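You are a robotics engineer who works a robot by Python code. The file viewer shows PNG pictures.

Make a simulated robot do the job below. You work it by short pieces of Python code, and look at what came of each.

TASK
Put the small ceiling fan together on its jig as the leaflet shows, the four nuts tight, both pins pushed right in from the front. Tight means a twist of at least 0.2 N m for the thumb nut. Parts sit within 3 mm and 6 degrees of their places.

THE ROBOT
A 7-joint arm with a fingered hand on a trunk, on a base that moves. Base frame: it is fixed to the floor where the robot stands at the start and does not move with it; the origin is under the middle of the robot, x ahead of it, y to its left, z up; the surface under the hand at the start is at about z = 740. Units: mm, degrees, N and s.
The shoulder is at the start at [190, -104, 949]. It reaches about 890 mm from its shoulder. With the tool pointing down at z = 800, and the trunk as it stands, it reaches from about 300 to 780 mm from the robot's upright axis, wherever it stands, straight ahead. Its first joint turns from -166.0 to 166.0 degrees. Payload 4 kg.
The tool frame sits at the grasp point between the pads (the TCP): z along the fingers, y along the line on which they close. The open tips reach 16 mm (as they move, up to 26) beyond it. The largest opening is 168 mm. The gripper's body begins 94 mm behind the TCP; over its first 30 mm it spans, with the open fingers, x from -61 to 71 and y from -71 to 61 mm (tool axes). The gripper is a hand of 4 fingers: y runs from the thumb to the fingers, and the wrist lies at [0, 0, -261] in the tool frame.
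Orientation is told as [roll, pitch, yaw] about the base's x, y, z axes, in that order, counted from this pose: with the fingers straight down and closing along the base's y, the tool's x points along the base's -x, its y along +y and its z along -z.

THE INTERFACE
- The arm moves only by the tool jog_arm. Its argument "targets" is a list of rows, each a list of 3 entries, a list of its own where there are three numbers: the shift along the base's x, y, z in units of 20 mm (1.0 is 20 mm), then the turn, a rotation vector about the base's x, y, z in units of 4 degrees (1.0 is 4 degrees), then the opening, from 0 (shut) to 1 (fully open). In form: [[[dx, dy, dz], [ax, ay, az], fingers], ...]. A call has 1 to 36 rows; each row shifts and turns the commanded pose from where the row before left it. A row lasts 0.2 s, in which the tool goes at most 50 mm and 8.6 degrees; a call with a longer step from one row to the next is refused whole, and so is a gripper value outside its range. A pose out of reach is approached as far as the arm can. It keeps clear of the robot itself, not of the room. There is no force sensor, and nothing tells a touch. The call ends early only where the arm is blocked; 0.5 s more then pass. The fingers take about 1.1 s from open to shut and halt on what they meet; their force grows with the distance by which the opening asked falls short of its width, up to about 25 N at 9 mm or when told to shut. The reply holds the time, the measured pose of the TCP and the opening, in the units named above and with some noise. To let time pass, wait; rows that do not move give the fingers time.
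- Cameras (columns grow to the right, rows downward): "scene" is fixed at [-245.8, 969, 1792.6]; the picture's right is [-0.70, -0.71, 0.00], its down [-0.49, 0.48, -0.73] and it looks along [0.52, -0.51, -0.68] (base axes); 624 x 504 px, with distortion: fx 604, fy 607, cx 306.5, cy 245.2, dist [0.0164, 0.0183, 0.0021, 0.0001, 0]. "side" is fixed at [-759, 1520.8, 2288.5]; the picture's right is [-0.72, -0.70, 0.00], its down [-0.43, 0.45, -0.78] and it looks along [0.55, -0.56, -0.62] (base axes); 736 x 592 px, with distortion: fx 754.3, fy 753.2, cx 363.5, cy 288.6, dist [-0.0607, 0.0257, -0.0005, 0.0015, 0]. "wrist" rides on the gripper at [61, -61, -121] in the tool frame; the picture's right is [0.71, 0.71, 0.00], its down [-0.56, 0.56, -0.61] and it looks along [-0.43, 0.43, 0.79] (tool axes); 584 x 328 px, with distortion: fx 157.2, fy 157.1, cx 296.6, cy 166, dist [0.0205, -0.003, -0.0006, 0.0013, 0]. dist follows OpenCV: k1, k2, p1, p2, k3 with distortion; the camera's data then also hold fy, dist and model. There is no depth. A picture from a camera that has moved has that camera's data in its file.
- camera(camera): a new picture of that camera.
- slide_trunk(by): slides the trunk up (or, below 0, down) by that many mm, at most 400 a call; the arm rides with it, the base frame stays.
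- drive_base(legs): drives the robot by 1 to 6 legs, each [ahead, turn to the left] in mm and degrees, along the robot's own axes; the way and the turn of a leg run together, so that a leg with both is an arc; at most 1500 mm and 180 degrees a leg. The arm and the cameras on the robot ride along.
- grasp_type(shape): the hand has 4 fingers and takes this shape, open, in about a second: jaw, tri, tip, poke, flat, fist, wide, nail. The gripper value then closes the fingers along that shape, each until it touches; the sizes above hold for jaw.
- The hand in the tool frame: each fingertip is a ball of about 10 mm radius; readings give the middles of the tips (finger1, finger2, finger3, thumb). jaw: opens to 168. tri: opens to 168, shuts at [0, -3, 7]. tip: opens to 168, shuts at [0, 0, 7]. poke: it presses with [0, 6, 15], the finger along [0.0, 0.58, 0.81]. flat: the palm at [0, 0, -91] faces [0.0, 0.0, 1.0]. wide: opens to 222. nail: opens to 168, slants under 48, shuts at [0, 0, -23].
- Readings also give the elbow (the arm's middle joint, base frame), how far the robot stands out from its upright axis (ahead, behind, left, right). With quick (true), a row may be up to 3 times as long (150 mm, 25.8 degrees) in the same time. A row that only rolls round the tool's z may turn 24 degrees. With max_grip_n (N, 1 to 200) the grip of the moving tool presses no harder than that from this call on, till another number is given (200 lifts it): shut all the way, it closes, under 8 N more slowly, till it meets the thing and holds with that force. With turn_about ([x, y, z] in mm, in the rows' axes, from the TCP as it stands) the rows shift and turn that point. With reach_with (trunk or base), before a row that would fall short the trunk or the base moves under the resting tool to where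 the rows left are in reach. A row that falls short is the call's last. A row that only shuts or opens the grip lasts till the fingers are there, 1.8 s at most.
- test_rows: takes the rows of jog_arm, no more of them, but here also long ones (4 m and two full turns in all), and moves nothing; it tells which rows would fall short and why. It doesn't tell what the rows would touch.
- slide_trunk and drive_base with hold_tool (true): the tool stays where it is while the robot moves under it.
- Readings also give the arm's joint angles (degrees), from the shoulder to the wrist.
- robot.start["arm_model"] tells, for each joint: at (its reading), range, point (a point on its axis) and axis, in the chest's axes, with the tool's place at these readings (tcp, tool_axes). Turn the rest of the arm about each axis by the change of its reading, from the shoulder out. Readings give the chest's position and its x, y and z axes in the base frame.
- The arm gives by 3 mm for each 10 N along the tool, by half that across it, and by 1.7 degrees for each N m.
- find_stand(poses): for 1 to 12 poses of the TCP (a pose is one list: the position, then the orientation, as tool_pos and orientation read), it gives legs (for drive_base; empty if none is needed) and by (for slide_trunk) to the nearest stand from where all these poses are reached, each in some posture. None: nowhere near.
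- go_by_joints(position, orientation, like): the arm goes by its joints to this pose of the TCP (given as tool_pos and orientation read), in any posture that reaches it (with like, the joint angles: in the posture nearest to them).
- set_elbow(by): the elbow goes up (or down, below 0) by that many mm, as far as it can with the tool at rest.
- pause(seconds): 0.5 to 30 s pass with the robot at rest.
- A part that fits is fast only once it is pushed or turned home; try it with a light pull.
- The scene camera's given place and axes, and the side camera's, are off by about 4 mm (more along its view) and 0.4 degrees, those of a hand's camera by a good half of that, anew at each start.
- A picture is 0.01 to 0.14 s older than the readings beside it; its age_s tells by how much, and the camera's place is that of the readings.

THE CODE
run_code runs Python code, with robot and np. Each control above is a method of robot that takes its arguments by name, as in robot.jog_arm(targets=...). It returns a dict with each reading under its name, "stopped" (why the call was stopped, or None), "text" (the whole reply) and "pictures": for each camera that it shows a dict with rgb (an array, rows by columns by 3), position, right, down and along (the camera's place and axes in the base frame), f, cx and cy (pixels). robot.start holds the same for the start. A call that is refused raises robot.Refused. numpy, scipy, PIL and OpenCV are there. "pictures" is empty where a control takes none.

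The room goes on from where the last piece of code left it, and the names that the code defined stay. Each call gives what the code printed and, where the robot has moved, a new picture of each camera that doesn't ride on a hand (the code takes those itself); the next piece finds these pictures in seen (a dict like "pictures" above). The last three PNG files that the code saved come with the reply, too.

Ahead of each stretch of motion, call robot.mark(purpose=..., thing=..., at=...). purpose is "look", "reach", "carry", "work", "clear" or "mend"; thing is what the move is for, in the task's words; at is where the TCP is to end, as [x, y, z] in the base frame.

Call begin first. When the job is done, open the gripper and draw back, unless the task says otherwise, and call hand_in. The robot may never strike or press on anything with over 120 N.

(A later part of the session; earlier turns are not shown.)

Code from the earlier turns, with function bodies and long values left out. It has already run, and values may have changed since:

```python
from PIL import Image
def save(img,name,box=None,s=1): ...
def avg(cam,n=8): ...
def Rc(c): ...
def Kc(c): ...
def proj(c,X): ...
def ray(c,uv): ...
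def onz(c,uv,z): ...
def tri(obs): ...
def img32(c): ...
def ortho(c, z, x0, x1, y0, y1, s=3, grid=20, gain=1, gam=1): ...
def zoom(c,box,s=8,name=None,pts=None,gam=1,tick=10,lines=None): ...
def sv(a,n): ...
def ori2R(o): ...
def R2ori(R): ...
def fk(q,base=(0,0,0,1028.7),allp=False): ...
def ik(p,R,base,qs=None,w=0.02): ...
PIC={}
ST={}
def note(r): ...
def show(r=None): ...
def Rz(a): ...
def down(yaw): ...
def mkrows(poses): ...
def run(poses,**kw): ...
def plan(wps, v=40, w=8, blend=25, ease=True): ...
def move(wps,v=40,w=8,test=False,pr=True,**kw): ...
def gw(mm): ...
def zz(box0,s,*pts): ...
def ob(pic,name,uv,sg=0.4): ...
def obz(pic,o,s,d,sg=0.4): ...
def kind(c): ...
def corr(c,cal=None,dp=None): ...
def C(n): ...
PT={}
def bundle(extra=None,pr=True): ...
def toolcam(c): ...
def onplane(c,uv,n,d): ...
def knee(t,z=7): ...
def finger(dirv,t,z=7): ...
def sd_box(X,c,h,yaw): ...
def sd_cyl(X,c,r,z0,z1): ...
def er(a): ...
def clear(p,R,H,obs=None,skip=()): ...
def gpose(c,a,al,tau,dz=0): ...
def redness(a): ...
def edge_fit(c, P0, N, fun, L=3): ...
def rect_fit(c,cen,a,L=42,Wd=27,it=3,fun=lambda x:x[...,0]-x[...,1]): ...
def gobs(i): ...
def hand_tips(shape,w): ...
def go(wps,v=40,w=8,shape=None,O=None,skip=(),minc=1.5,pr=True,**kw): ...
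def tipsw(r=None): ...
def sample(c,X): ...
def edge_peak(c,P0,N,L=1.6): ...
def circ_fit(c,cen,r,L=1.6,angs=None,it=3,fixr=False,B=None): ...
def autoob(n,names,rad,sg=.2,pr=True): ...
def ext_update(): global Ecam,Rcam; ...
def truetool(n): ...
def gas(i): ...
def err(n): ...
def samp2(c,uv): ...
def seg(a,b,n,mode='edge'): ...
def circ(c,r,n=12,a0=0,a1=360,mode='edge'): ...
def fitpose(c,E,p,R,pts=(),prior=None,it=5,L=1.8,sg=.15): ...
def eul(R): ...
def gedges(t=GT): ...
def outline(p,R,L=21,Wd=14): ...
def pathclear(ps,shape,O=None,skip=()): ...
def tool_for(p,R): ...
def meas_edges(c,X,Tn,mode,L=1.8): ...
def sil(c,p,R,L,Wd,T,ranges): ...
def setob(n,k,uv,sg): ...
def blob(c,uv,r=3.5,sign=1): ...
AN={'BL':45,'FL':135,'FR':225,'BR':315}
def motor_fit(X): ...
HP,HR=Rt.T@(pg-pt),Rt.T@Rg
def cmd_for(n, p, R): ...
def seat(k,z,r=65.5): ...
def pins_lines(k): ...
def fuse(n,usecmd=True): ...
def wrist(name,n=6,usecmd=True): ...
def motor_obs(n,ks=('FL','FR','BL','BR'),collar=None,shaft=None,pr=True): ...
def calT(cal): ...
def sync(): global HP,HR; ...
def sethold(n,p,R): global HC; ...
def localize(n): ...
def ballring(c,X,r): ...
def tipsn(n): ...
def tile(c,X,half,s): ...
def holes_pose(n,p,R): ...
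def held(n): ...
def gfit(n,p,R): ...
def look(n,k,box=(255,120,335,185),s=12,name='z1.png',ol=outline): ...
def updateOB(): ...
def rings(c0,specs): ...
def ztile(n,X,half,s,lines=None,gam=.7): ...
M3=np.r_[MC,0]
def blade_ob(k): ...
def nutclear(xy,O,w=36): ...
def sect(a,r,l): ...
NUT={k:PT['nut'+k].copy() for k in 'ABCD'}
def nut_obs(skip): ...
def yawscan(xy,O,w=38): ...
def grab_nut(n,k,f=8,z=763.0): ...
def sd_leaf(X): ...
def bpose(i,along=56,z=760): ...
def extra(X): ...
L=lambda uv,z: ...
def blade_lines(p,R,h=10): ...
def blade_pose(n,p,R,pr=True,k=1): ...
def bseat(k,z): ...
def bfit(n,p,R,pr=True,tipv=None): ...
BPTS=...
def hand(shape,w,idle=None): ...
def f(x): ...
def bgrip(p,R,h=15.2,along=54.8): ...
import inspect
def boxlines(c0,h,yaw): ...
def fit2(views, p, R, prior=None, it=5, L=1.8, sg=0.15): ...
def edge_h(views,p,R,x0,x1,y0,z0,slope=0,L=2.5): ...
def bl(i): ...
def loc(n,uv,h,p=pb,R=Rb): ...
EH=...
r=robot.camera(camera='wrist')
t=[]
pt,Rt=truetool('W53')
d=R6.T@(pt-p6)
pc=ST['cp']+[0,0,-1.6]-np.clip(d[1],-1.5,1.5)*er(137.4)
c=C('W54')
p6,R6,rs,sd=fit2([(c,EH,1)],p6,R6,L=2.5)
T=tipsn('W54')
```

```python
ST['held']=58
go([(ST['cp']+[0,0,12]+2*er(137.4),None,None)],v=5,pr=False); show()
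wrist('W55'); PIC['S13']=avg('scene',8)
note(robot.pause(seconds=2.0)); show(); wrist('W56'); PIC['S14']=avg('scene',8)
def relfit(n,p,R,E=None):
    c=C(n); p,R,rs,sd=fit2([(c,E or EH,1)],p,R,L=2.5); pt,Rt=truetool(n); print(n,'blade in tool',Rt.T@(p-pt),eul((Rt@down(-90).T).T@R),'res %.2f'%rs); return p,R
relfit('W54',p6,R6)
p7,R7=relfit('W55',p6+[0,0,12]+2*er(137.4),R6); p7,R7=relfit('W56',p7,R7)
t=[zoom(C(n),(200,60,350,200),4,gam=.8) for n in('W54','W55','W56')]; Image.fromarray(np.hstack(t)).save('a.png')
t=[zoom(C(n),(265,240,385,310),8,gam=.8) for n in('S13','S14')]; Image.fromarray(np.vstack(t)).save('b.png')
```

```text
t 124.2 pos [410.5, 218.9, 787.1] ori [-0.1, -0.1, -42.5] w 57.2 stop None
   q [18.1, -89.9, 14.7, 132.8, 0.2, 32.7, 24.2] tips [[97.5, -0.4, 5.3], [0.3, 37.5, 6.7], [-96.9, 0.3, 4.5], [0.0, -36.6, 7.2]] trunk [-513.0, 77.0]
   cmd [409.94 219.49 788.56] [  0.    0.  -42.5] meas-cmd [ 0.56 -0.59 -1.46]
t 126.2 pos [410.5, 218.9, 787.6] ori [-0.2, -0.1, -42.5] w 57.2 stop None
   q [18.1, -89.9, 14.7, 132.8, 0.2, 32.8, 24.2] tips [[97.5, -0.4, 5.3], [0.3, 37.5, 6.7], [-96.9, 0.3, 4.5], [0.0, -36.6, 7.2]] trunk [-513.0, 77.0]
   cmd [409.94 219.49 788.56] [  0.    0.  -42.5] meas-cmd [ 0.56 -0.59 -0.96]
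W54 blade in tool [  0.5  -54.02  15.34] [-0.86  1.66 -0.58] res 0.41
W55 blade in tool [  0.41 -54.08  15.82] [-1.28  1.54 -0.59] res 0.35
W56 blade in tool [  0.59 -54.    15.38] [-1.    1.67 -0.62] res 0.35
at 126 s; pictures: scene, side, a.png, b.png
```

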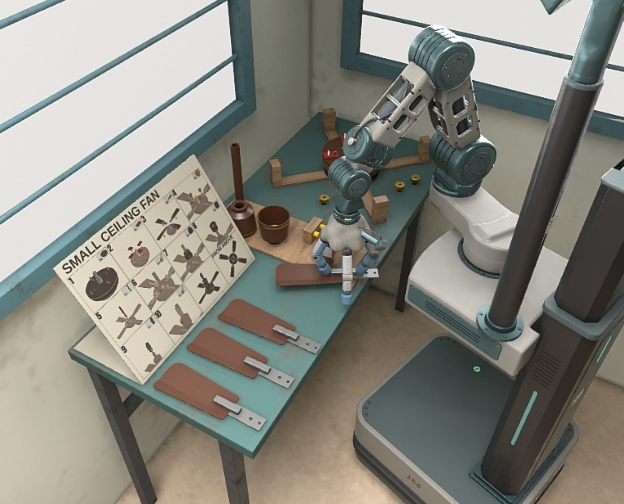

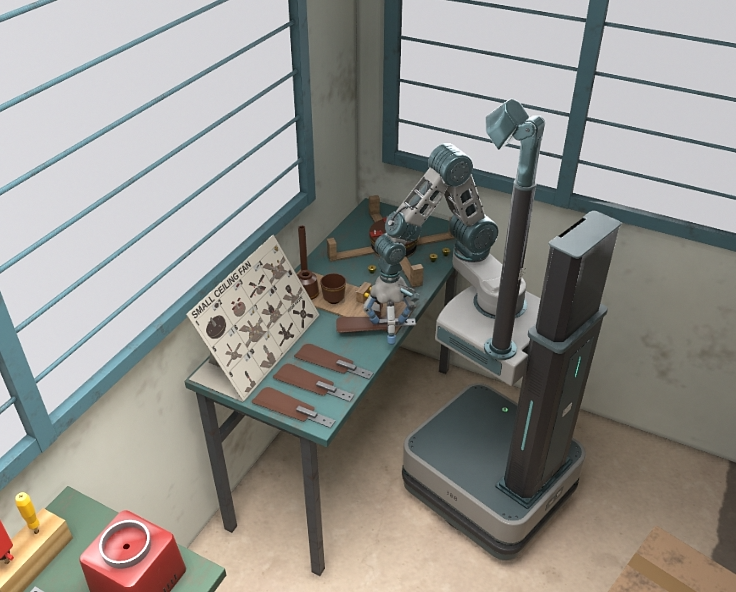

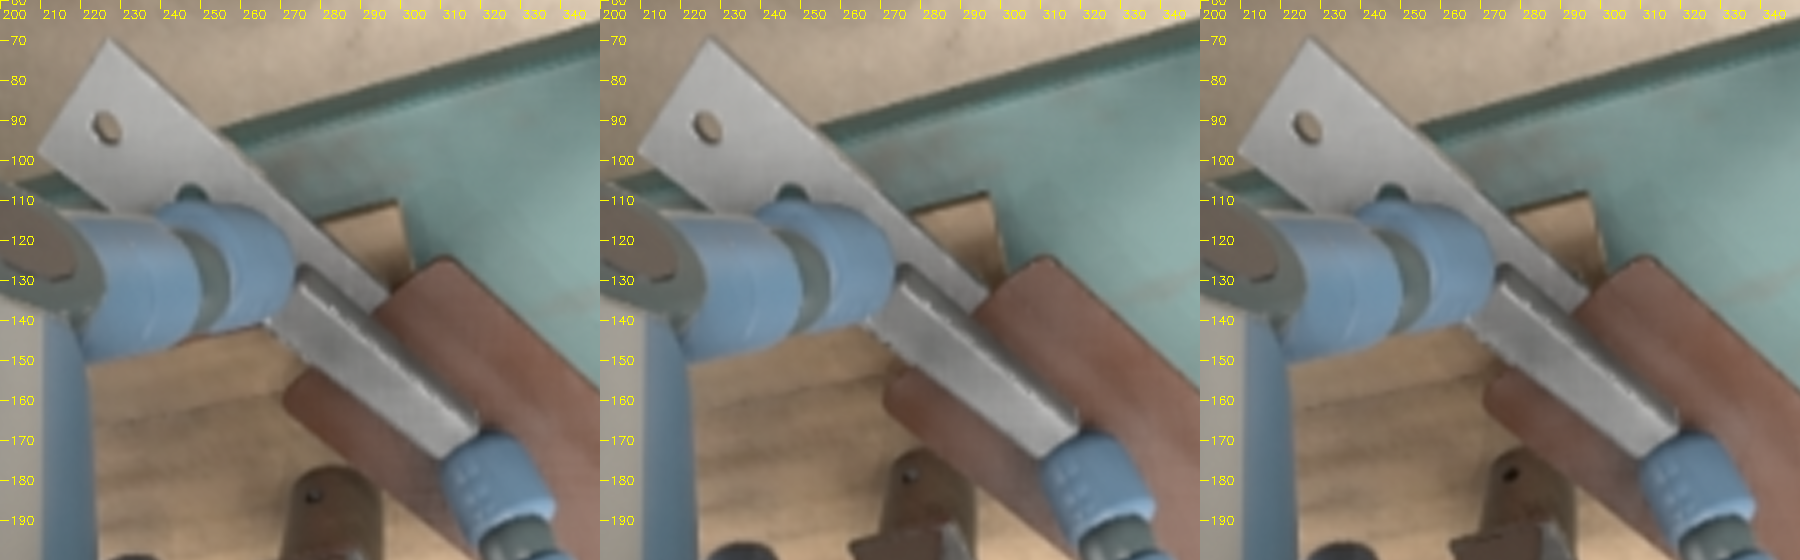

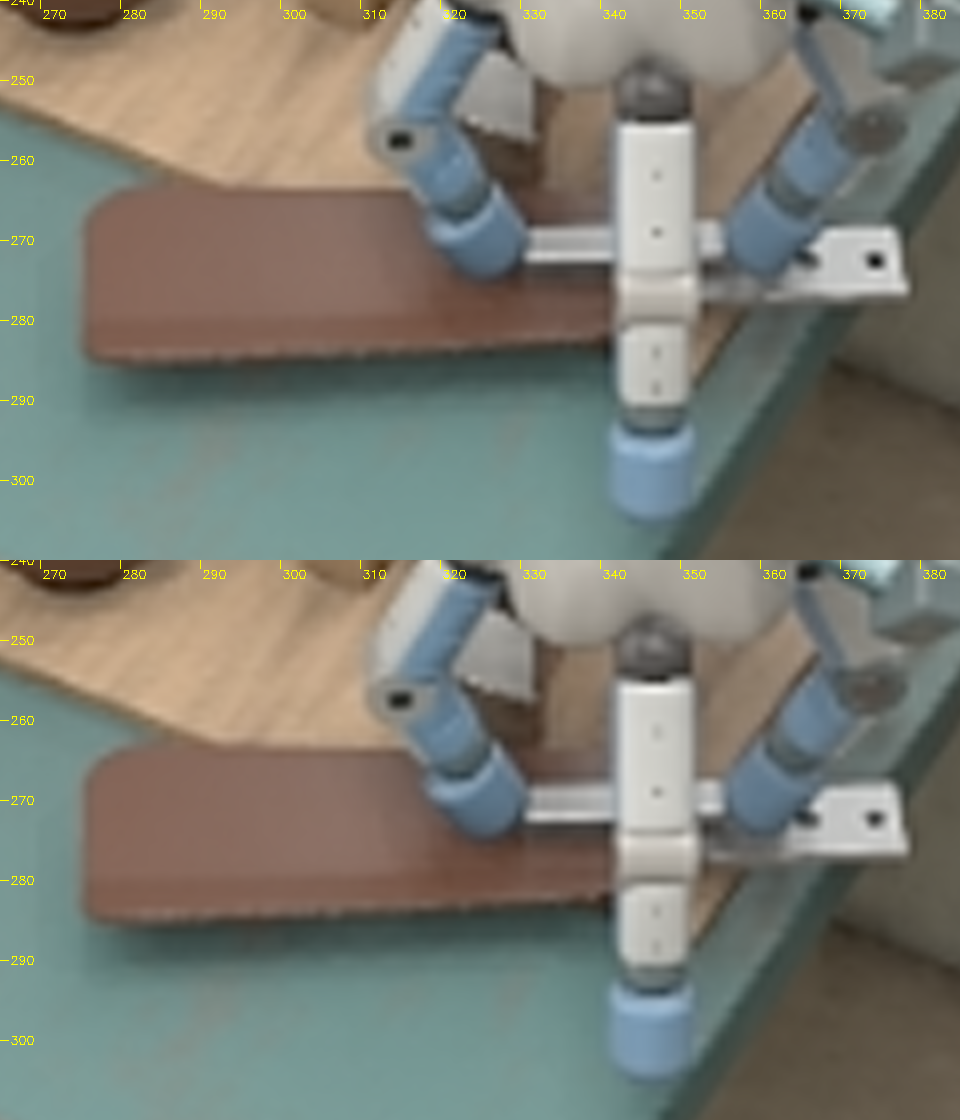

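```python
sethold('W56',p7,R7); ST['obj']=BPTS
print(HP,eul(down(-90).T@HR) )
ps,Rs=bseat('BL',845); tp,tR=tool_for(ps,Rs); print(ps,tp,R2ori(tR))
robot.mark(purpose='carry',thing='blade',at=[float(x) for x in tool_for(*bseat('BL',819))[0]])
p0=ST['cp'].copy()
wps=[(p0+[0,0,40]+6*er(137.4),None,None),(p0+[0,0,85]+6*er(137.4),None,None),((470,150,890),None,None),((tp[0]-25,tp[1]-5,885),tR,None),(tp,None,None)]
P=plan(wps,v=[18,22,30,34,16]); print(len(P),pathclear(P,'tipc'),[clear(p,R,hand('tipc',58))[0] for p,R,g in P[::2]])
```

```text
[  0.59 -54.    15.38] [-1.    1.67 -0.62]
[733.23 -58.32 845.  ] [758.91 -11.35 861.95] [  1.68   0.98 -27.72]
20 (np.float64(3.8), 'shackle', 0) [(np.float64(3.8), 'shackle'), (np.float64(11.2), 'shackle'), (np.float64(17.5), 'shackle'), (np.float64(24.2), 'shackle'), (np.float64(32.4), 'shackle'), (np.float64(39.3), 'cupU'), (np.float64(39.4), 'cupU'), (np.float64(50.5), 'stud1'), (np.float64(23.7), 'shaft'), (np.float64(17.9), 'stud0')]
at 126 s; pictures: none, as the robot has not moved
```

```python
go(wps,v=[18,22,30,34,16],shape='tipc'); show()
wrist('W57'); ph,Rh=held('W57'); p7,R7=relfit('W57',ph,Rh)
c=C('W57'); zoom(c,(150,30,400,240),5,lines=blade_lines(p7,R7),pts=[PT['d'+k] for k in AN]+[PT['collar'],PT['shaftTop']],gam=.7,name='a.png'); print(PT)
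```

```text
clearance (np.float64(3.0), 'shackle', 0)
t 130.7 pos [759.1, -13.7, 861.6] ori [1.6, 1.0, -27.7] w 57.1 stop None
   q [33.6, -41.6, 38.2, 77.5, -4.3, 64.2, -50.4] tips [[97.5, -0.4, 5.3], [0.3, 37.5, 6.7], [-96.9, 0.3, 4.5], [0.0, -36.6, 7.2]] trunk [-513.0, 77.0]
   cmd [758.91 -11.35 861.95] [  1.68   0.98 -27.72] meas-cmd [ 0.19 -2.35 -0.35]
t 130.7 pos [759.1, -13.7, 861.6] ori [1.6, 1.0, -27.7] w 57.1 stop None
   q [33.6, -41.6, 38.2, 77.5, -4.3, 64.2, -50.4] tips [[97.5, -0.4, 5.3], [0.3, 37.5, 6.7], [-96.9, 0.3, 4.5], [0.0, -36.6, 7.2]] trunk [-513.0, 77.0]
   cmd [758.91 -11.35 861.95] [  1.68   0.98 -27.72] meas-cmd [ 0.19 -2.35 -0.35]
W57 blade in tool [  0.55 -54.18  15.74] [-1.24  1.84 -0.62] res 0.43
{'nutA': array([ 551.53, -255.43,  762.55]), 'nutB': array([ 544.31, -153.68,  762.58]), 'nutC': array([522.28, -93.53, 762.58]), 'shaftTop': array([ 699.05, -121.75,  874.63]), 'collar': array([ 699.08, -121.68,  834.33]), 'studFRtop': array([ 664.88, -185.06,  827.22]), 'studFLtop': array([635.68, -87.51, 827.43]), 'studBLtop': array([733.22, -58.32, 827.06]), 'studBRtop': array([ 762.43, -155.86,  827.12]), 'dFR': array([ 674.36, -167.51,  820.59]), 'dFL': array([653.3 , -97.  , 820.59]), 'dBL': array([723.74, -75.9 , 820.58]), 'dBR': array([ 744.8 , -146.35,  820.55]), 'postFL1': array([518.68,  -3.41, 814.56]), 'postFL2': array([501.75, -35.11, 814.5 ]), 'postFL3': array([480.55, -23.04, 814.55]), 'postFL4': array([496.56,   8.16, 814.54]), 'pin1': array([556.62, 142.38, 778.43]), 'nutD': array([ 790.18, -241.66,  762.58]), 'trayBR': array([831.38, 199.77, 744.8 ]), 'g1d': array([425.11,  98.45, 761.56]), 'g1s': array([444.14, 104.51, 761.65]), 'pin2': array([547.82, 173.31, 778.38]), 'g2d': array([418.5 , 135.83, 761.66]), 'g2s': array([437.64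, 141.56, 761.66]), 'g3d': array([408.16, 170.28, 761.57]), 'g3s': array([427.26, 176.09, 761.54]), 'g4d': array([397.91, 204.81, 761.62]), 'g4s': array([416.97, 210.67, 761.47]), 'g1a': array([421.75,  83.12, 761.61]), 'g1e': array([462.27,  95.66, 761.62]), 'trayFR': array([421.86,  77.68, 744.72]), 'shFR': array([464.83, 189.79, 836.14]), 'shFL': array([454.44, 211.7 , 836.63]), 'blkFR': array([565.03, 131.32, 791.19]), 'blkFL': array([549.35, 187.58, 788.67]), 'fBL': array([733.23, -58.32, 810.21]), 'fFL': array([635.68, -87.51, 810.19]), 'b2d': array([314.47, 404.93, 745.88]), 'b2s': array([333.68, 410.52, 745.87]), 'b2c1': array([311.01, 389.57, 745.25]), 'b2c2': array([302.78, 416.78, 745.28]), 'rib2a': array([359.09, 411.83, 754.49]), 'rib2b': array([355.98, 424.62, 754.96]), 'rib2c': array([415.35, 427.51, 755.44]), 'rib2d': array([412.39, 441.71, 755.59]), 'b1s': array([366.64, 308.05, 745.87]), 'b1d': array([347.09, 303.85, 745.87])}
at 131 s; pictures: scene, side, a.png
```

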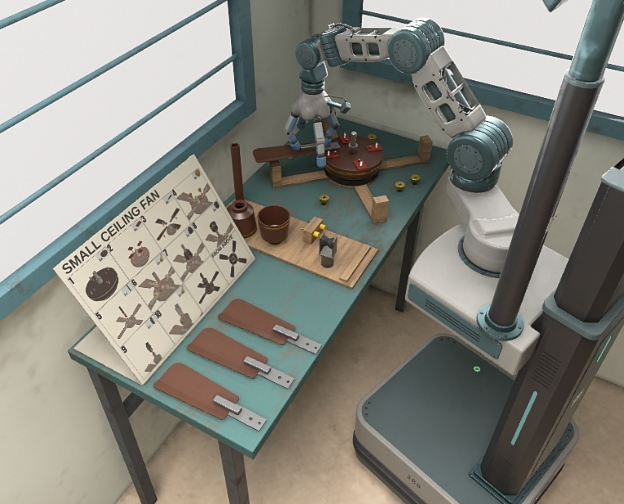

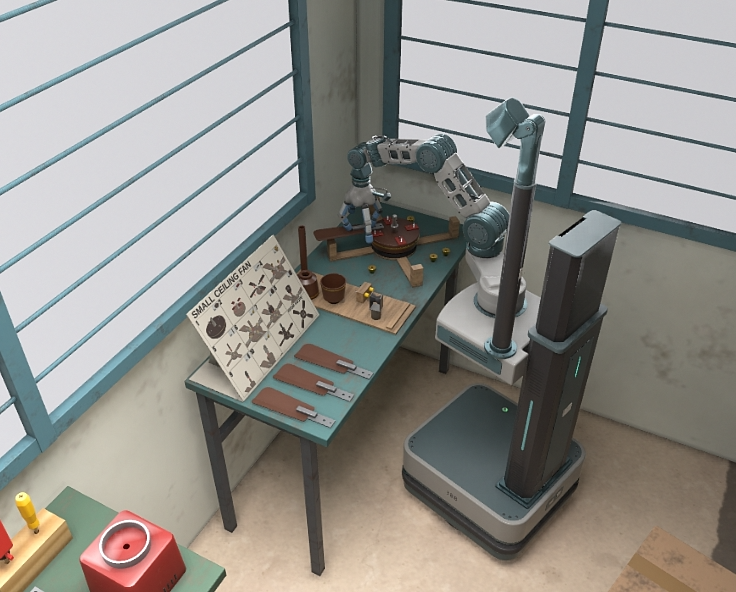

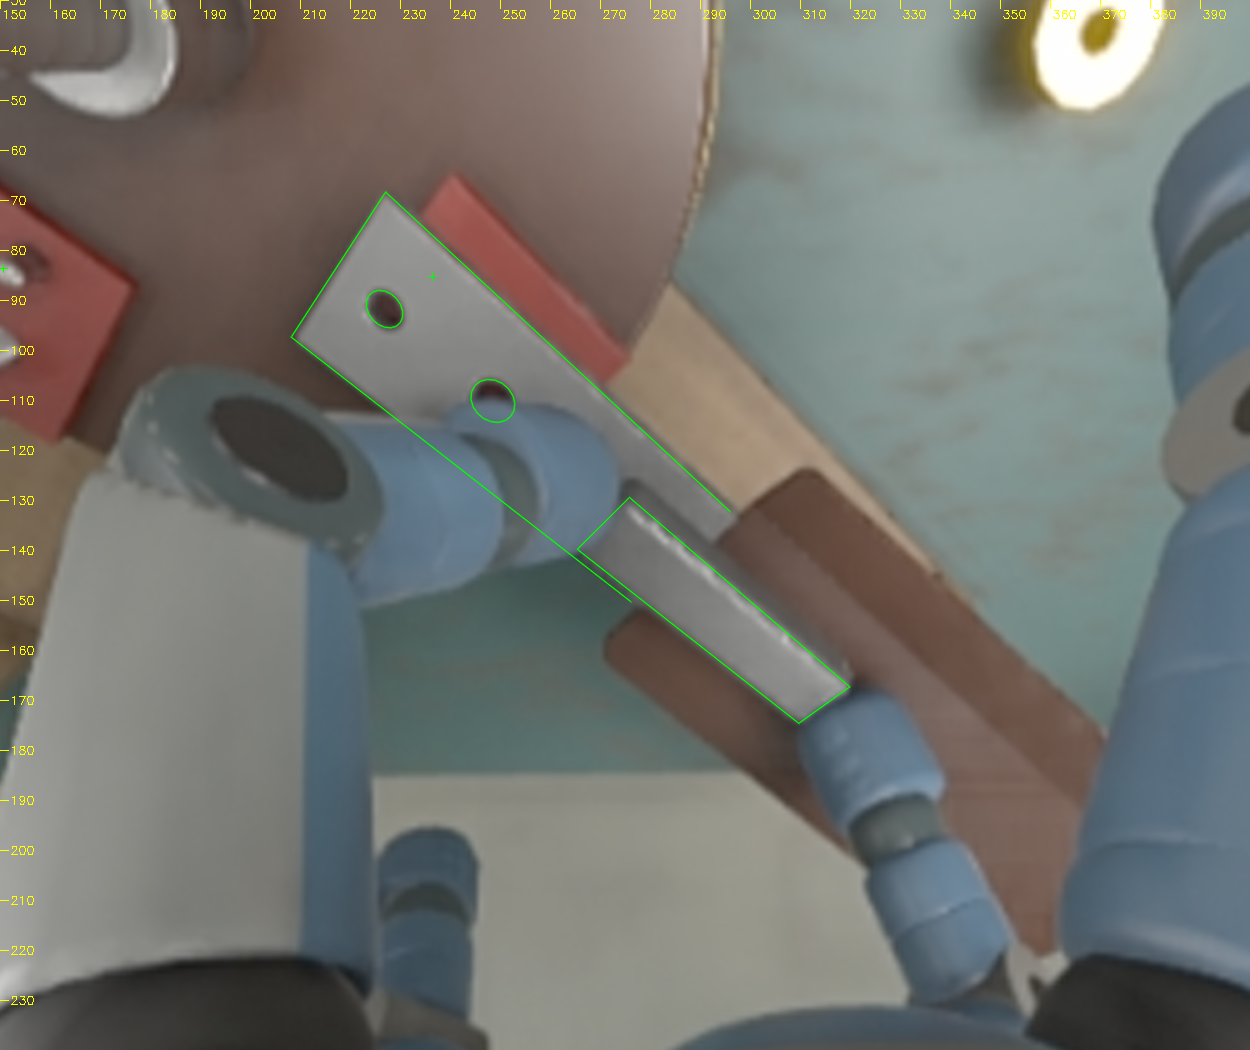

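```python
c=C('W57'); zoom(c,(0,0,400,150),4,lines=[np.array([PT['collar']+13.05*er(a) for a in range(0,361,10)]),np.array([M3+[0,0,810.3]+88*er(a) for a in range(0,361,5)])],pts=[PT['d'+k] for k in AN]+[PT['collar'],PT['shaftTop']]+[PT['stud%stop'%k] for k in AN],gam=.7,name='a.png')
```

```text
at 131 s; pictures: a.png
```

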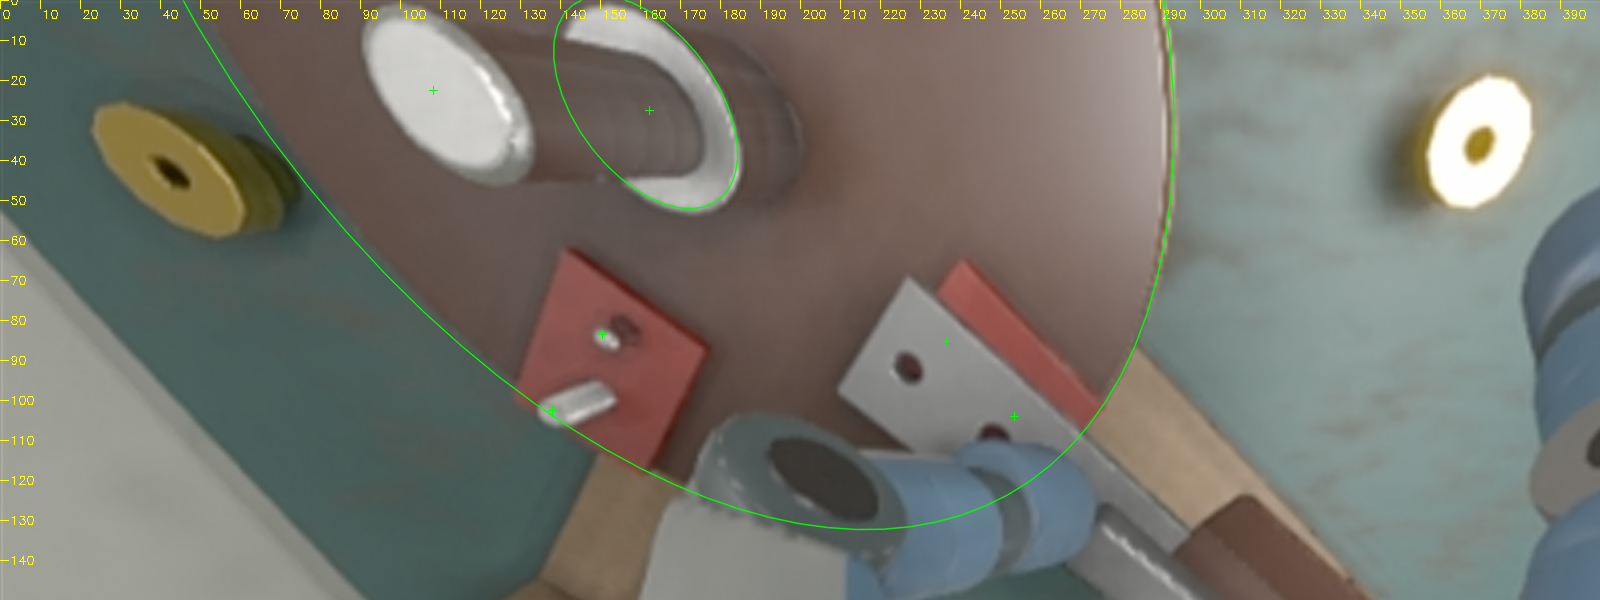

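```python
for k in NUT: PT['n'+k]=np.array(NUT[k],float)
def nut_ob(n,ks):
    c=C(n)
    for k in ks:
        uv=proj(c,PT['n'+k])
        if not(25<uv[0]<560 and 18<uv[1]<310): continue
        a=circ_fit(c,PT['n'+k],13,L=2.5); setob(n,'n'+k,proj(c,a[0]),.45); print('  nut',k,(a[0]-PT['n'+k])[:2],round(a[1],2),round(a[2],2))
def vis_collar(n):
    c=C(n); d=c['position']-PT['collar']; a0=np.degrees(np.arctan2(d[1],d[0])); A=np.arange(a0-110,a0+111,10)
    uv=proj(c,np.array([PT['collar']+13*er(a) for a in A])); return A[(uv[:,1]>3)&(uv[:,0]>3)]
motor_obs('W57',ks=('BR',),collar=vis_collar('W57')); nut_ob('W57','CD'); localize('W57')
def seat_err(n,k,p,R):
    ps,Rs=bseat(k,816); print('  stud hole',(Rs.T@(p-ps))[:2],'dowel hole',(Rs.T@(p+R@[-20,0,0]-ps)+[20,0,0])[:2],'z %.1f'%p[2],'eul',eul(Rs.T@R))
EH2=seg((-24,13.75,0),(38,13.75,0),14)+seg((-25,-13.75,0),(-14,-13.75,0),5)+seg((-27.63,-11,0),(-27.63,11,0),8)+seg((30,-7,10),(80,-7,10),10)+circ((-20,0,0),3.08,12)
ph,Rh=held('W57'); p7,R7=relfit('W57',ph,Rh); seat_err('W57','BL',p7,R7)
p8,R8=relfit('W57',ph,Rh,EH2); seat_err('W57','BL',p8,R8)
c=C('W57'); zoom(c,(200,55,300,145),10,lines=blade_lines(p7,R7),gam=.7,name='a.png');
```

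```text
W57 [('BR', array([0.95, 1.13])), ('collar', array([0.65, 0.23]), np.float64(0.2))]
  nut C [-0.19  0.78] 13.02 0.13
  nut D [0.34 0.88] 13.45 0.2
W57 dp [-0.48 -0.31 -0.25  0.04  0.01  0.07] res [-0.2 -0.2  0.2 -0.1 -0.5  0.5 -0.2  0.4] err [-0.26 -1.51 -0.79]
W57 blade in tool [  0.55 -54.18  15.74] [-1.24  1.84 -0.62] res 0.43
  stud hole [-1.67 -0.46] dowel hole [-1.67 -0.44] z 844.0 eul [-0.27  0.35 -0.06]
W57 blade in tool [  1.5  -54.02  13.87] [ 0.3  -0.29  0.95] res 0.30
  stud hole [-1.57  0.45] dowel hole [-1.55 -0.06] z 845.9 eul [ 1.23 -1.81  1.47]
at 131 s; pictures: a.png
```

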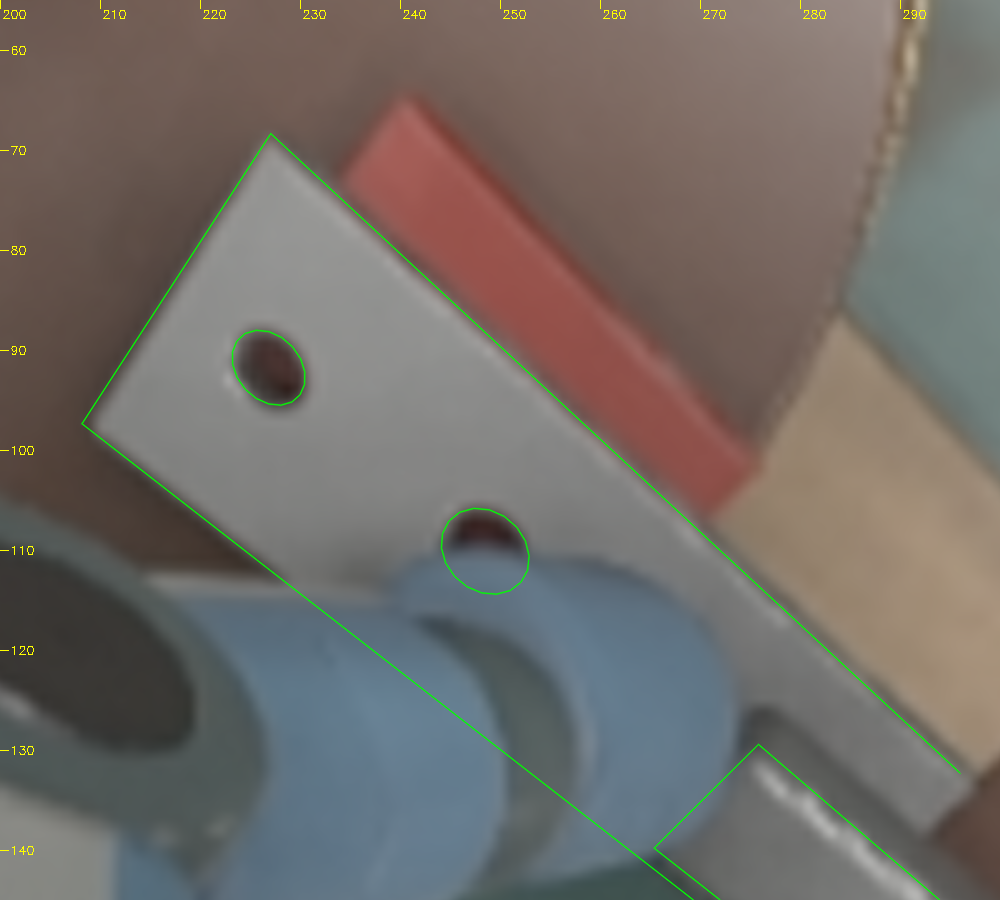

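```python
def blade_to(n,k,p,R,z,rot=True):
    # command pose that takes the blade seen at (p,R) in picture n to its seat at height z
    ps,Rs=bseat(k,z); pt,Rt=truetool(n); cp,cR=PIC[n]['cmd']
    D=Rs@R.T if rot else np.eye(3)
    mid=p+R@[-8,0,0]; tm=ps+Rs@[-8,0,0]
    return cp+(tm+D@(pt-mid)-pt),D@cR
pc,cR=blade_to('W57','BL',p7,R7,834.5); print(pc-ST['cp'])
go([(pc,cR,None)],v=6,pr=False); show()
sethold('W57',p7,R7)
wrist('W58'); motor_obs('W58',ks=('BR',),collar=vis_collar('W58')); nut_ob('W58','CD'); localize('W58')
p7,R7=relfit('W58',*held('W58')); seat_err('W58','BL',p7,R7)
c=C('W58'); zoom(c,(200,55,300,145),10,lines=blade_lines(p7,R7)+pins_lines('BL'),gam=.7,name='a.png');
```

```text
[ 0.36  1.59 -9.19]
t 131.4 pos [758.8, -12.1, 850.8] ori [1.9, 0.8, -27.9] w 57.1 stop None
   q [33.9, -42.0, 38.8, 78.3, -4.5, 62.4, -50.1] tips [[97.5, -0.4, 5.3], [0.3, 37.5, 6.7], [-96.9, 0.3, 4.5], [0.0, -36.6, 7.2]] trunk [-513.0, 77.0]
   cmd [759.27  -9.76 852.76] [  2.04   1.25 -27.65] meas-cmd [-0.47 -2.34 -1.96]
W58 [('BR', array([0.99, 0.37])), ('collar', array([0.23, 0.54]), np.float64(0.2))]
  nut C [-0.29  0.96] 13.0 0.16
W58 dp [-0.15 -0.52 -0.07  0.03  0.01  0.03] res [-0.   0.1  0.  -0.1 -0.5  0.3] err [ 0.02 -1.57 -0.81]
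W58 blade in tool [  0.56 -54.17  15.71] [-1.09  1.91 -0.64] res 0.38
  stud hole [ 0.1  -0.28] dowel hole [ 0.1  -0.23] z 834.5 eul [-0.17  0.05 -0.12]
at 131 s; pictures: scene, side, a.png
```

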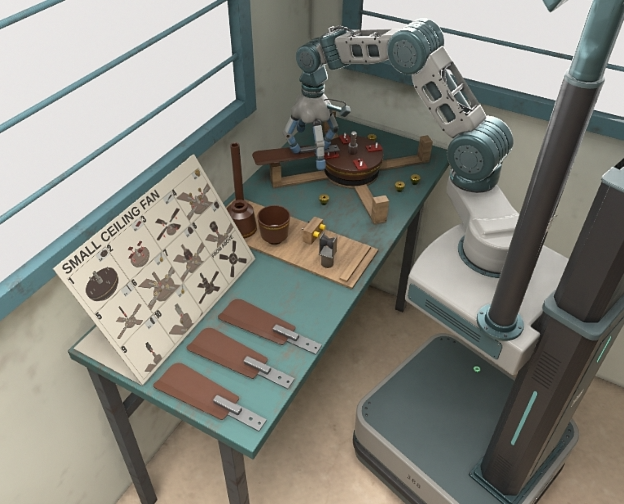

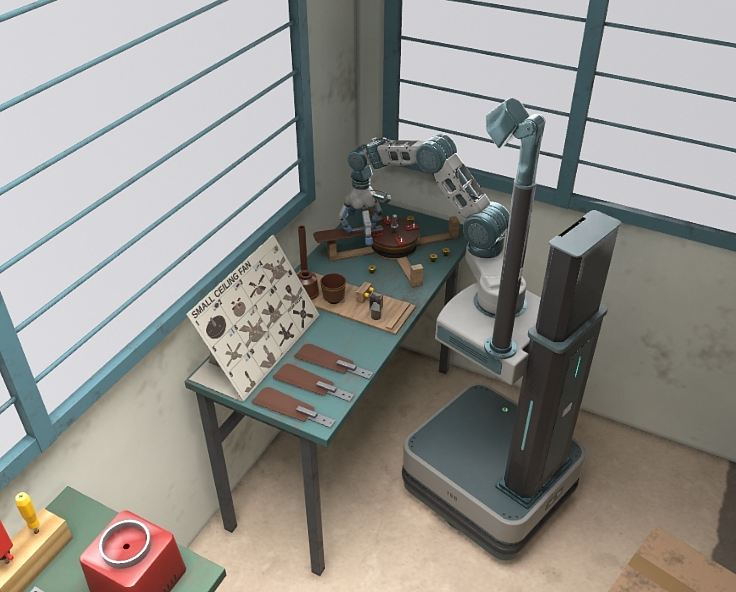

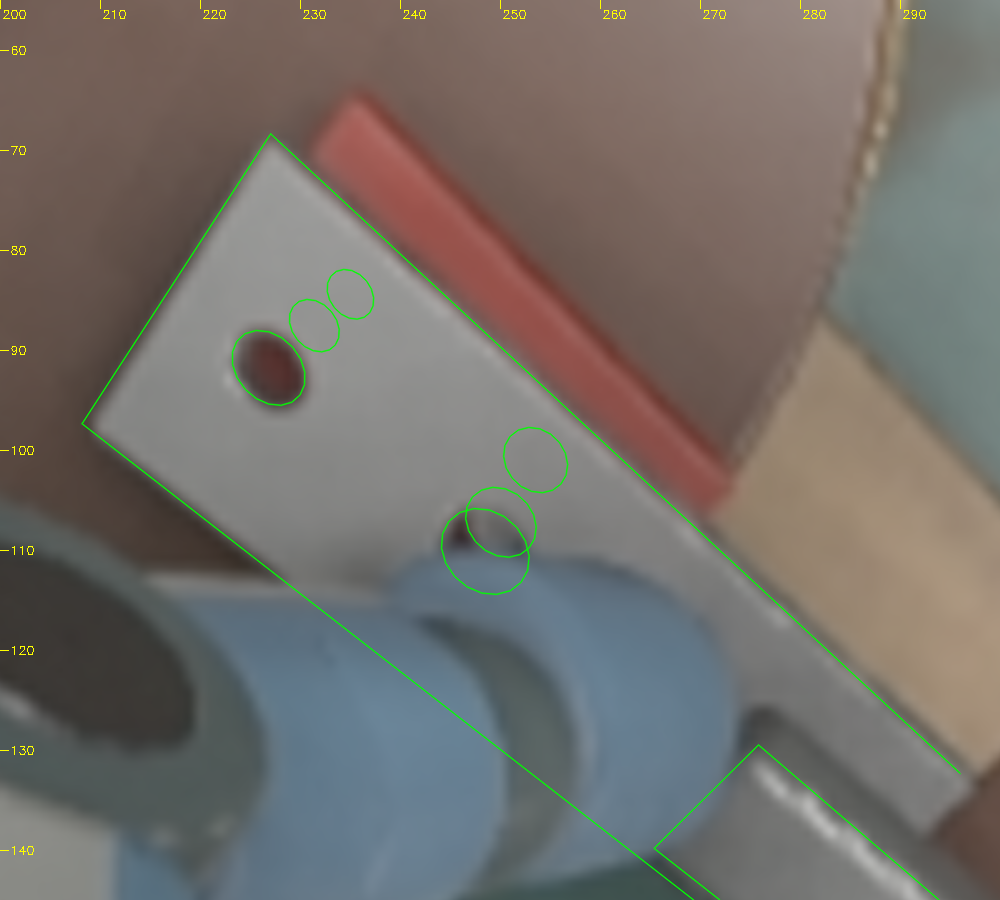

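```python
pc,cR=blade_to('W58','BL',p7,R7,825,rot=False)
go([(pc,cR,None)],v=3.5,pr=False); show()
wrist('W59'); motor_obs('W59',ks=('BR',),collar=vis_collar('W59')); nut_ob('W59','CD'); localize('W59')
p7,R7=relfit('W59',*held('W59')); seat_err('W59','BL',p7,R7)
c=C('W59'); a=zoom(c,(200,55,300,145),8,lines=blade_lines(p7,R7)+pins_lines('BL'),gam=.7); Image.fromarray(np.hstack([a,zoom(c,(200,55,300,145),8,gam=.7)])).save('a.png')
```

```text
t 132.8 pos [759.1, -12.0, 843.8] ori [2.0, 1.1, -27.8] w 53.9 stop None
   q [33.9, -41.8, 39.8, 78.7, -4.7, 61.2, -50.1] tips [[97.5, -0.4, 5.3], [0.4, 31.5, 5.0], [-96.9, 0.3, 4.5], [-0.6, -35.6, 6.1]] trunk [-513.0, 77.0]
   cmd [758.99  -9.73 843.26] [  2.04   1.25 -27.65] meas-cmd [ 0.11 -2.27  0.54]
W59 [('BR', array([0.89, 0.33])), ('collar', array([0.19, 0.19]), np.float64(0.25))]
  nut C [-0.9   1.49] 13.07 0.16
W59 dp [-0.03 -0.34 -0.29  0.03  0.03  0.07] res [-0.3  0.1  0.1 -0.1 -1.2  0.5] err [-0.05 -1.72 -0.2 ]
W59 blade in tool [  0.28 -53.53  17.71] [-2.58  5.86 -0.7 ] res 0.44
  stud hole [ 0.58 -0.16] dowel hole [ 0.63 -0.11] z 823.5 eul [-1.41  3.86 -0.13]
at 133 s; pictures: scene, side, a.png
```

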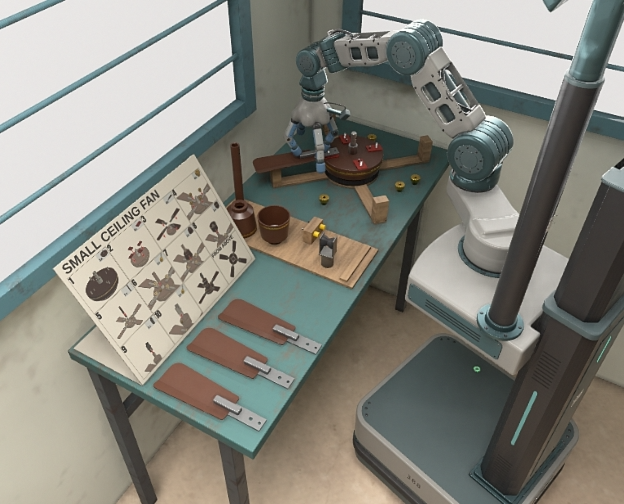

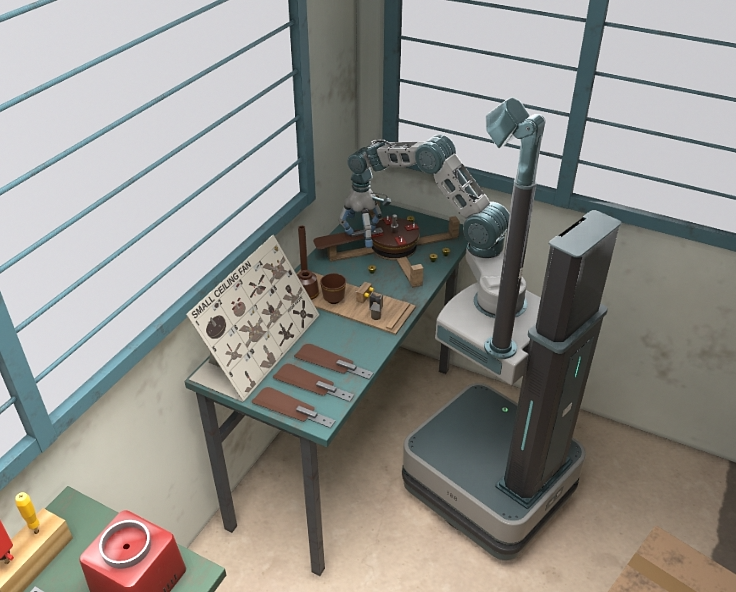

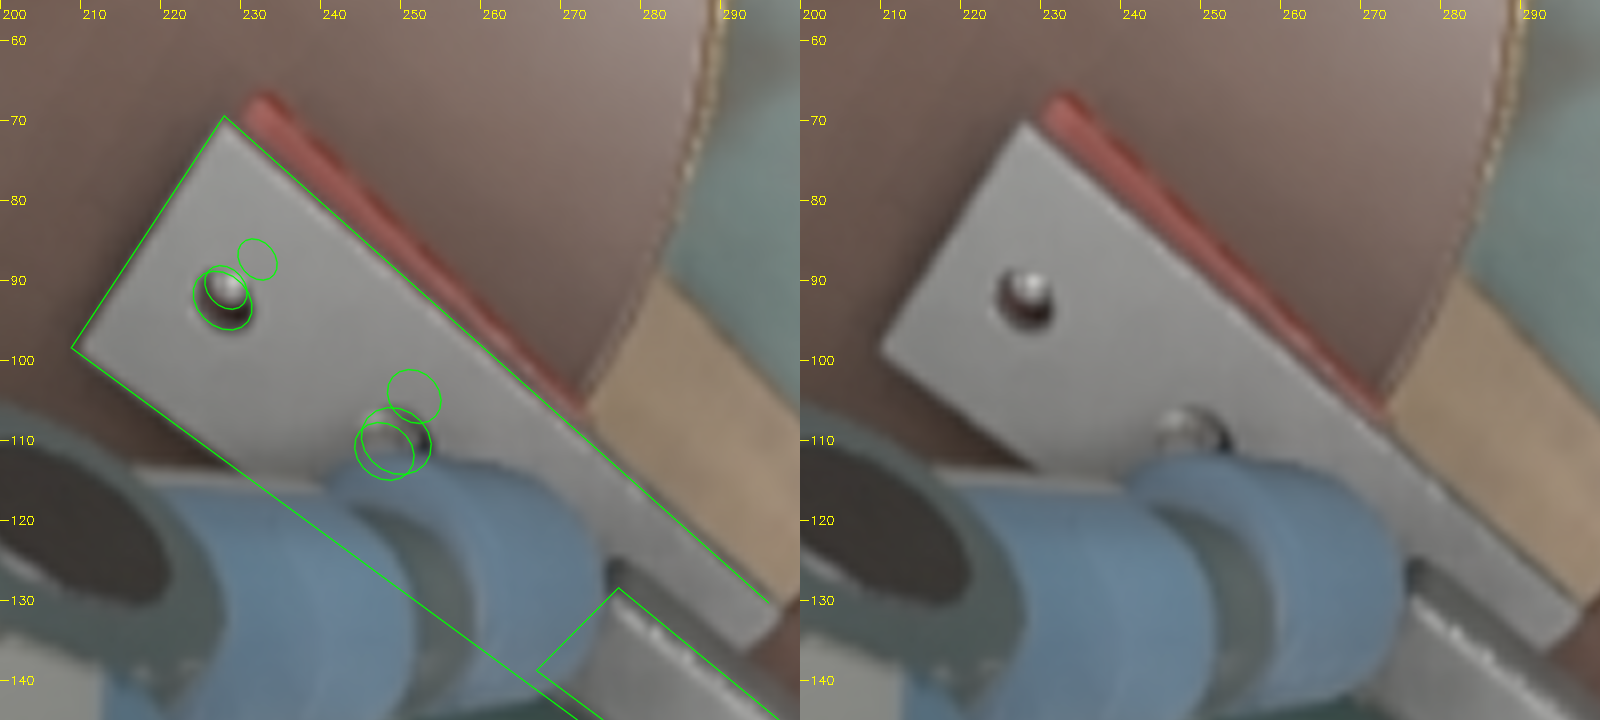

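```python
robot.mark(purpose='clear',thing='blade',at=[float(x) for x in ST['cp']+[0,0,20]])
run([(ST['cp'],ST['cR'],gw(66))]); ST['obj']=None; ST['held']=None
go([(ST['cp']+[0,0,18],None,gw(70))],v=10,pr=False); show()
wrist('W60'); motor_obs('W60',ks=('BR',),collar=vis_collar('W60')); nut_ob('W60','CD'); localize('W60')
ps,Rs=bseat('BL',816.5); c=C('W60'); p8,R8,rs,sd=fit2([(c,EH,1)],ps,Rs,L=2.5); seat_err('W60','BL',p8,R8)
a=zoom(c,(190,45,380,215),5,lines=blade_lines(ps,Rs),gam=.7); Image.fromarray(np.hstack([a,zoom(c,(190,45,380,215),5,gam=.7)])).save('a.png')
```

```text
t 135.1 pos [758.1, -10.6, 861.0] ori [2.1, 1.2, -27.7] w 71.4 stop None
   q [33.3, -41.1, 38.1, 77.7, -5.6, 63.9, -49.5] tips [[123.9, 0.5, -12.9], [-0.1, 43.7, 6.0], [-123.8, 0.2, -13.0], [0.4, -45.6, 5.7]] trunk [-513.0, 77.0]
   cmd [758.99  -9.73 861.26] [  2.04   1.25 -27.65] meas-cmd [-0.89 -0.87 -0.26]
W60 [('BR', array([-0.05,  0.18])), ('collar', array([ 0.46, -0.47]), np.float64(0.21))]
  nut C [-0.35 -0.34] 13.0 0.15
  nut D [0.09 0.43] 13.42 0.21
W60 dp [-0.28  0.38 -0.02  0.03  0.02  0.05] res [-0.1  0.1  0.3 -0.2 -0.2  0.6 -0.5  0.2] err [-0.31 -0.28 -0.59]
  stud hole [ 0.26 -0.62] dowel hole [ 0.33 -0.51] z 822.2 eul [-2.38  4.75 -0.3 ]
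at 135 s; pictures: scene, side, a.png
```

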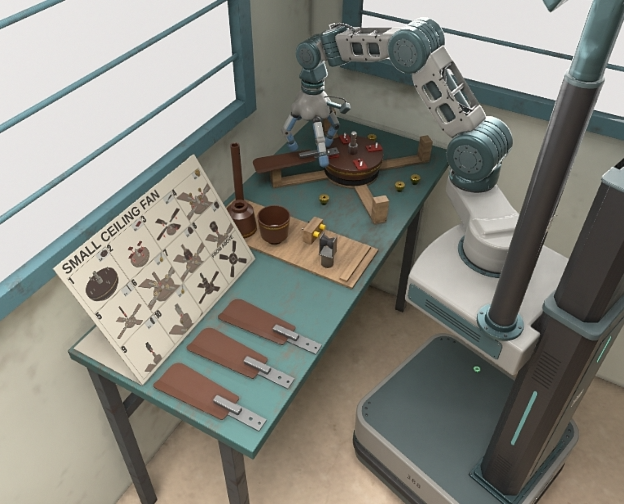

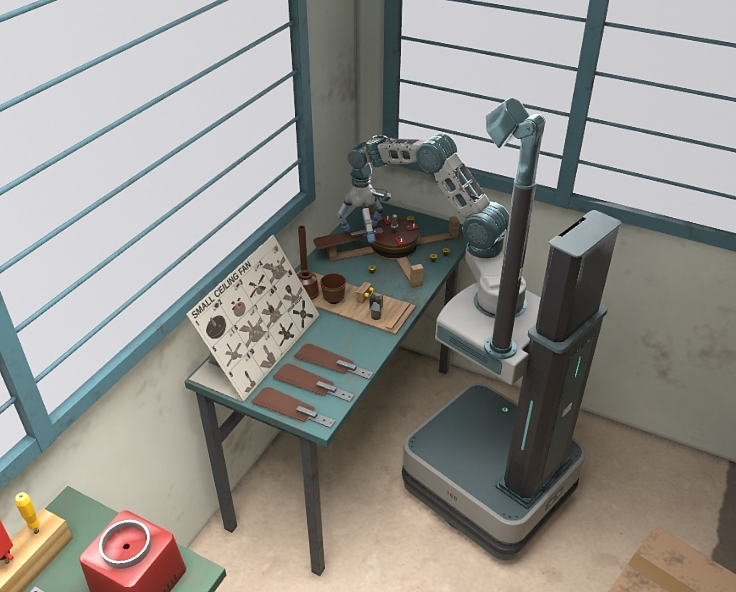

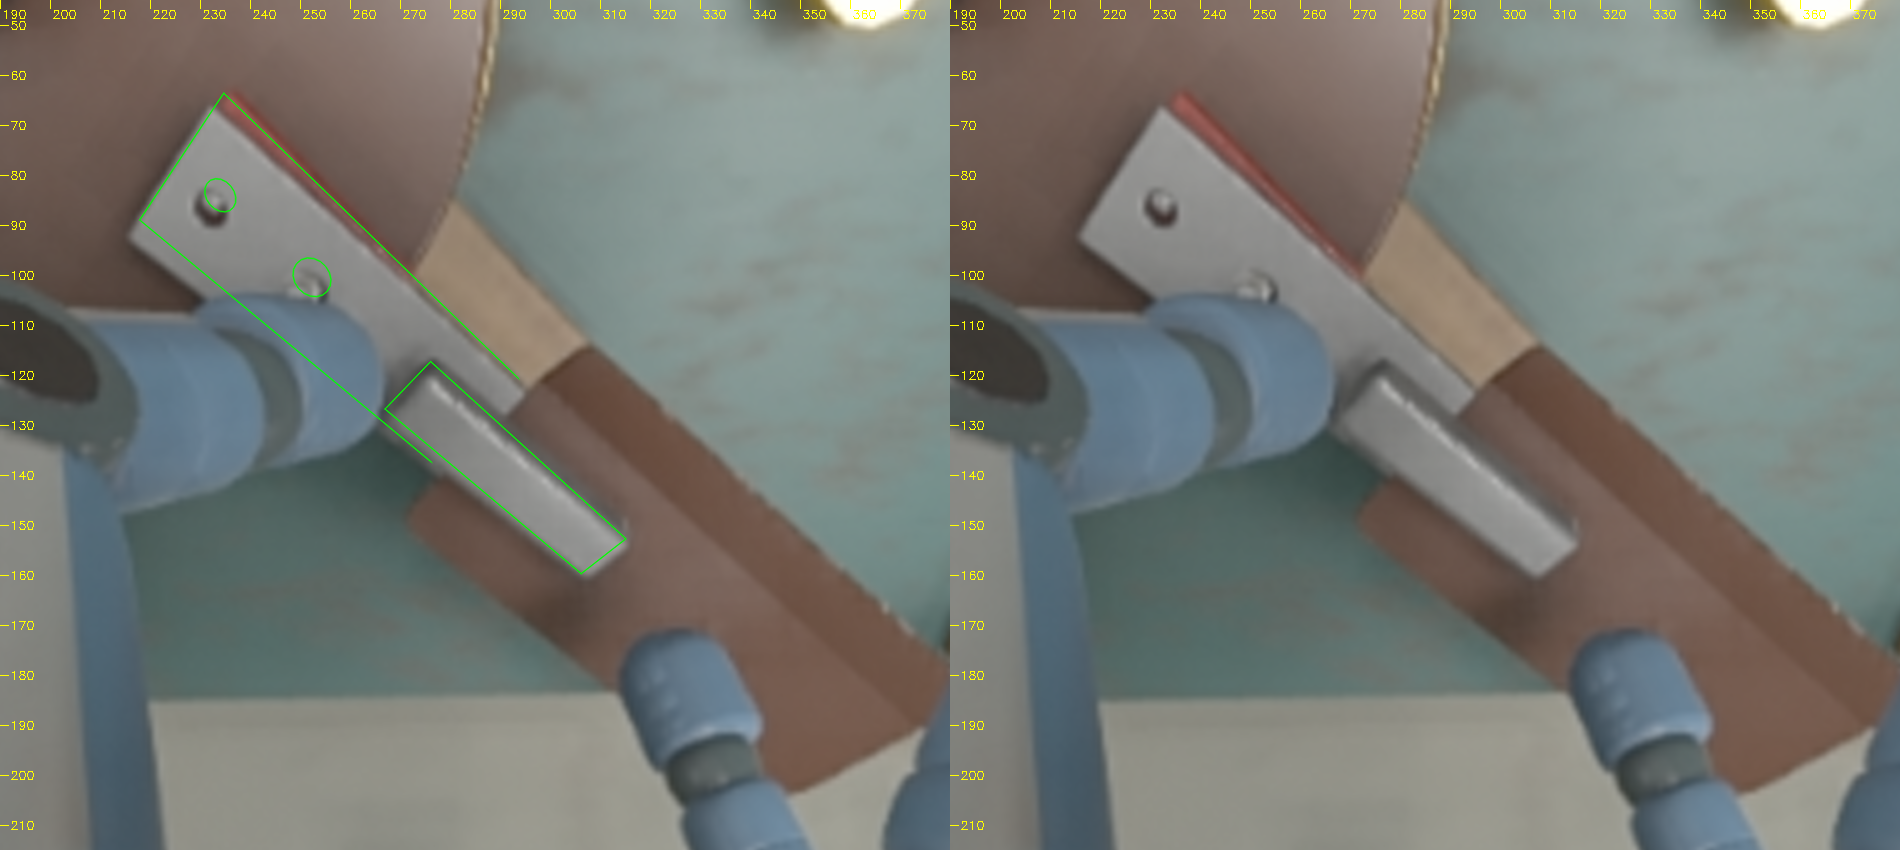

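```python
PIC['S15']=avg('scene',12); cs=C('S15')
u=proj(cs,ps+Rs@[80,0,0]).astype(int); b=(u[0]-55,u[1]-30,u[0]+55,u[1]+30)
def full_lines(p,R): return blade_lines(p,R)+[np.array([[44,-29.4,-.5],[205,-39,-.5],[211.8,-30,-.5],[211.8,16,-.5],[205,40,3.7],[44,32,3.5],[44,16,0],[44,-29.4,-.5]])@R.T+p]
Image.fromarray(np.vstack([zoom(cs,b,10,gam=.8),zoom(cs,b,10,lines=full_lines(ps,Rs),gam=.8)])).save('a.png')
c=C('W60'); Image.fromarray(np.hstack([zoom(c,(215,70,265,120),18,gam=.8),zoom(c,(215,70,265,120),18,lines=blade_lines(p8,R8)+pins_lines('BL'),gam=.8)])).save('b.png')
```

```text
at 135 s; pictures: a.png, b.png
```

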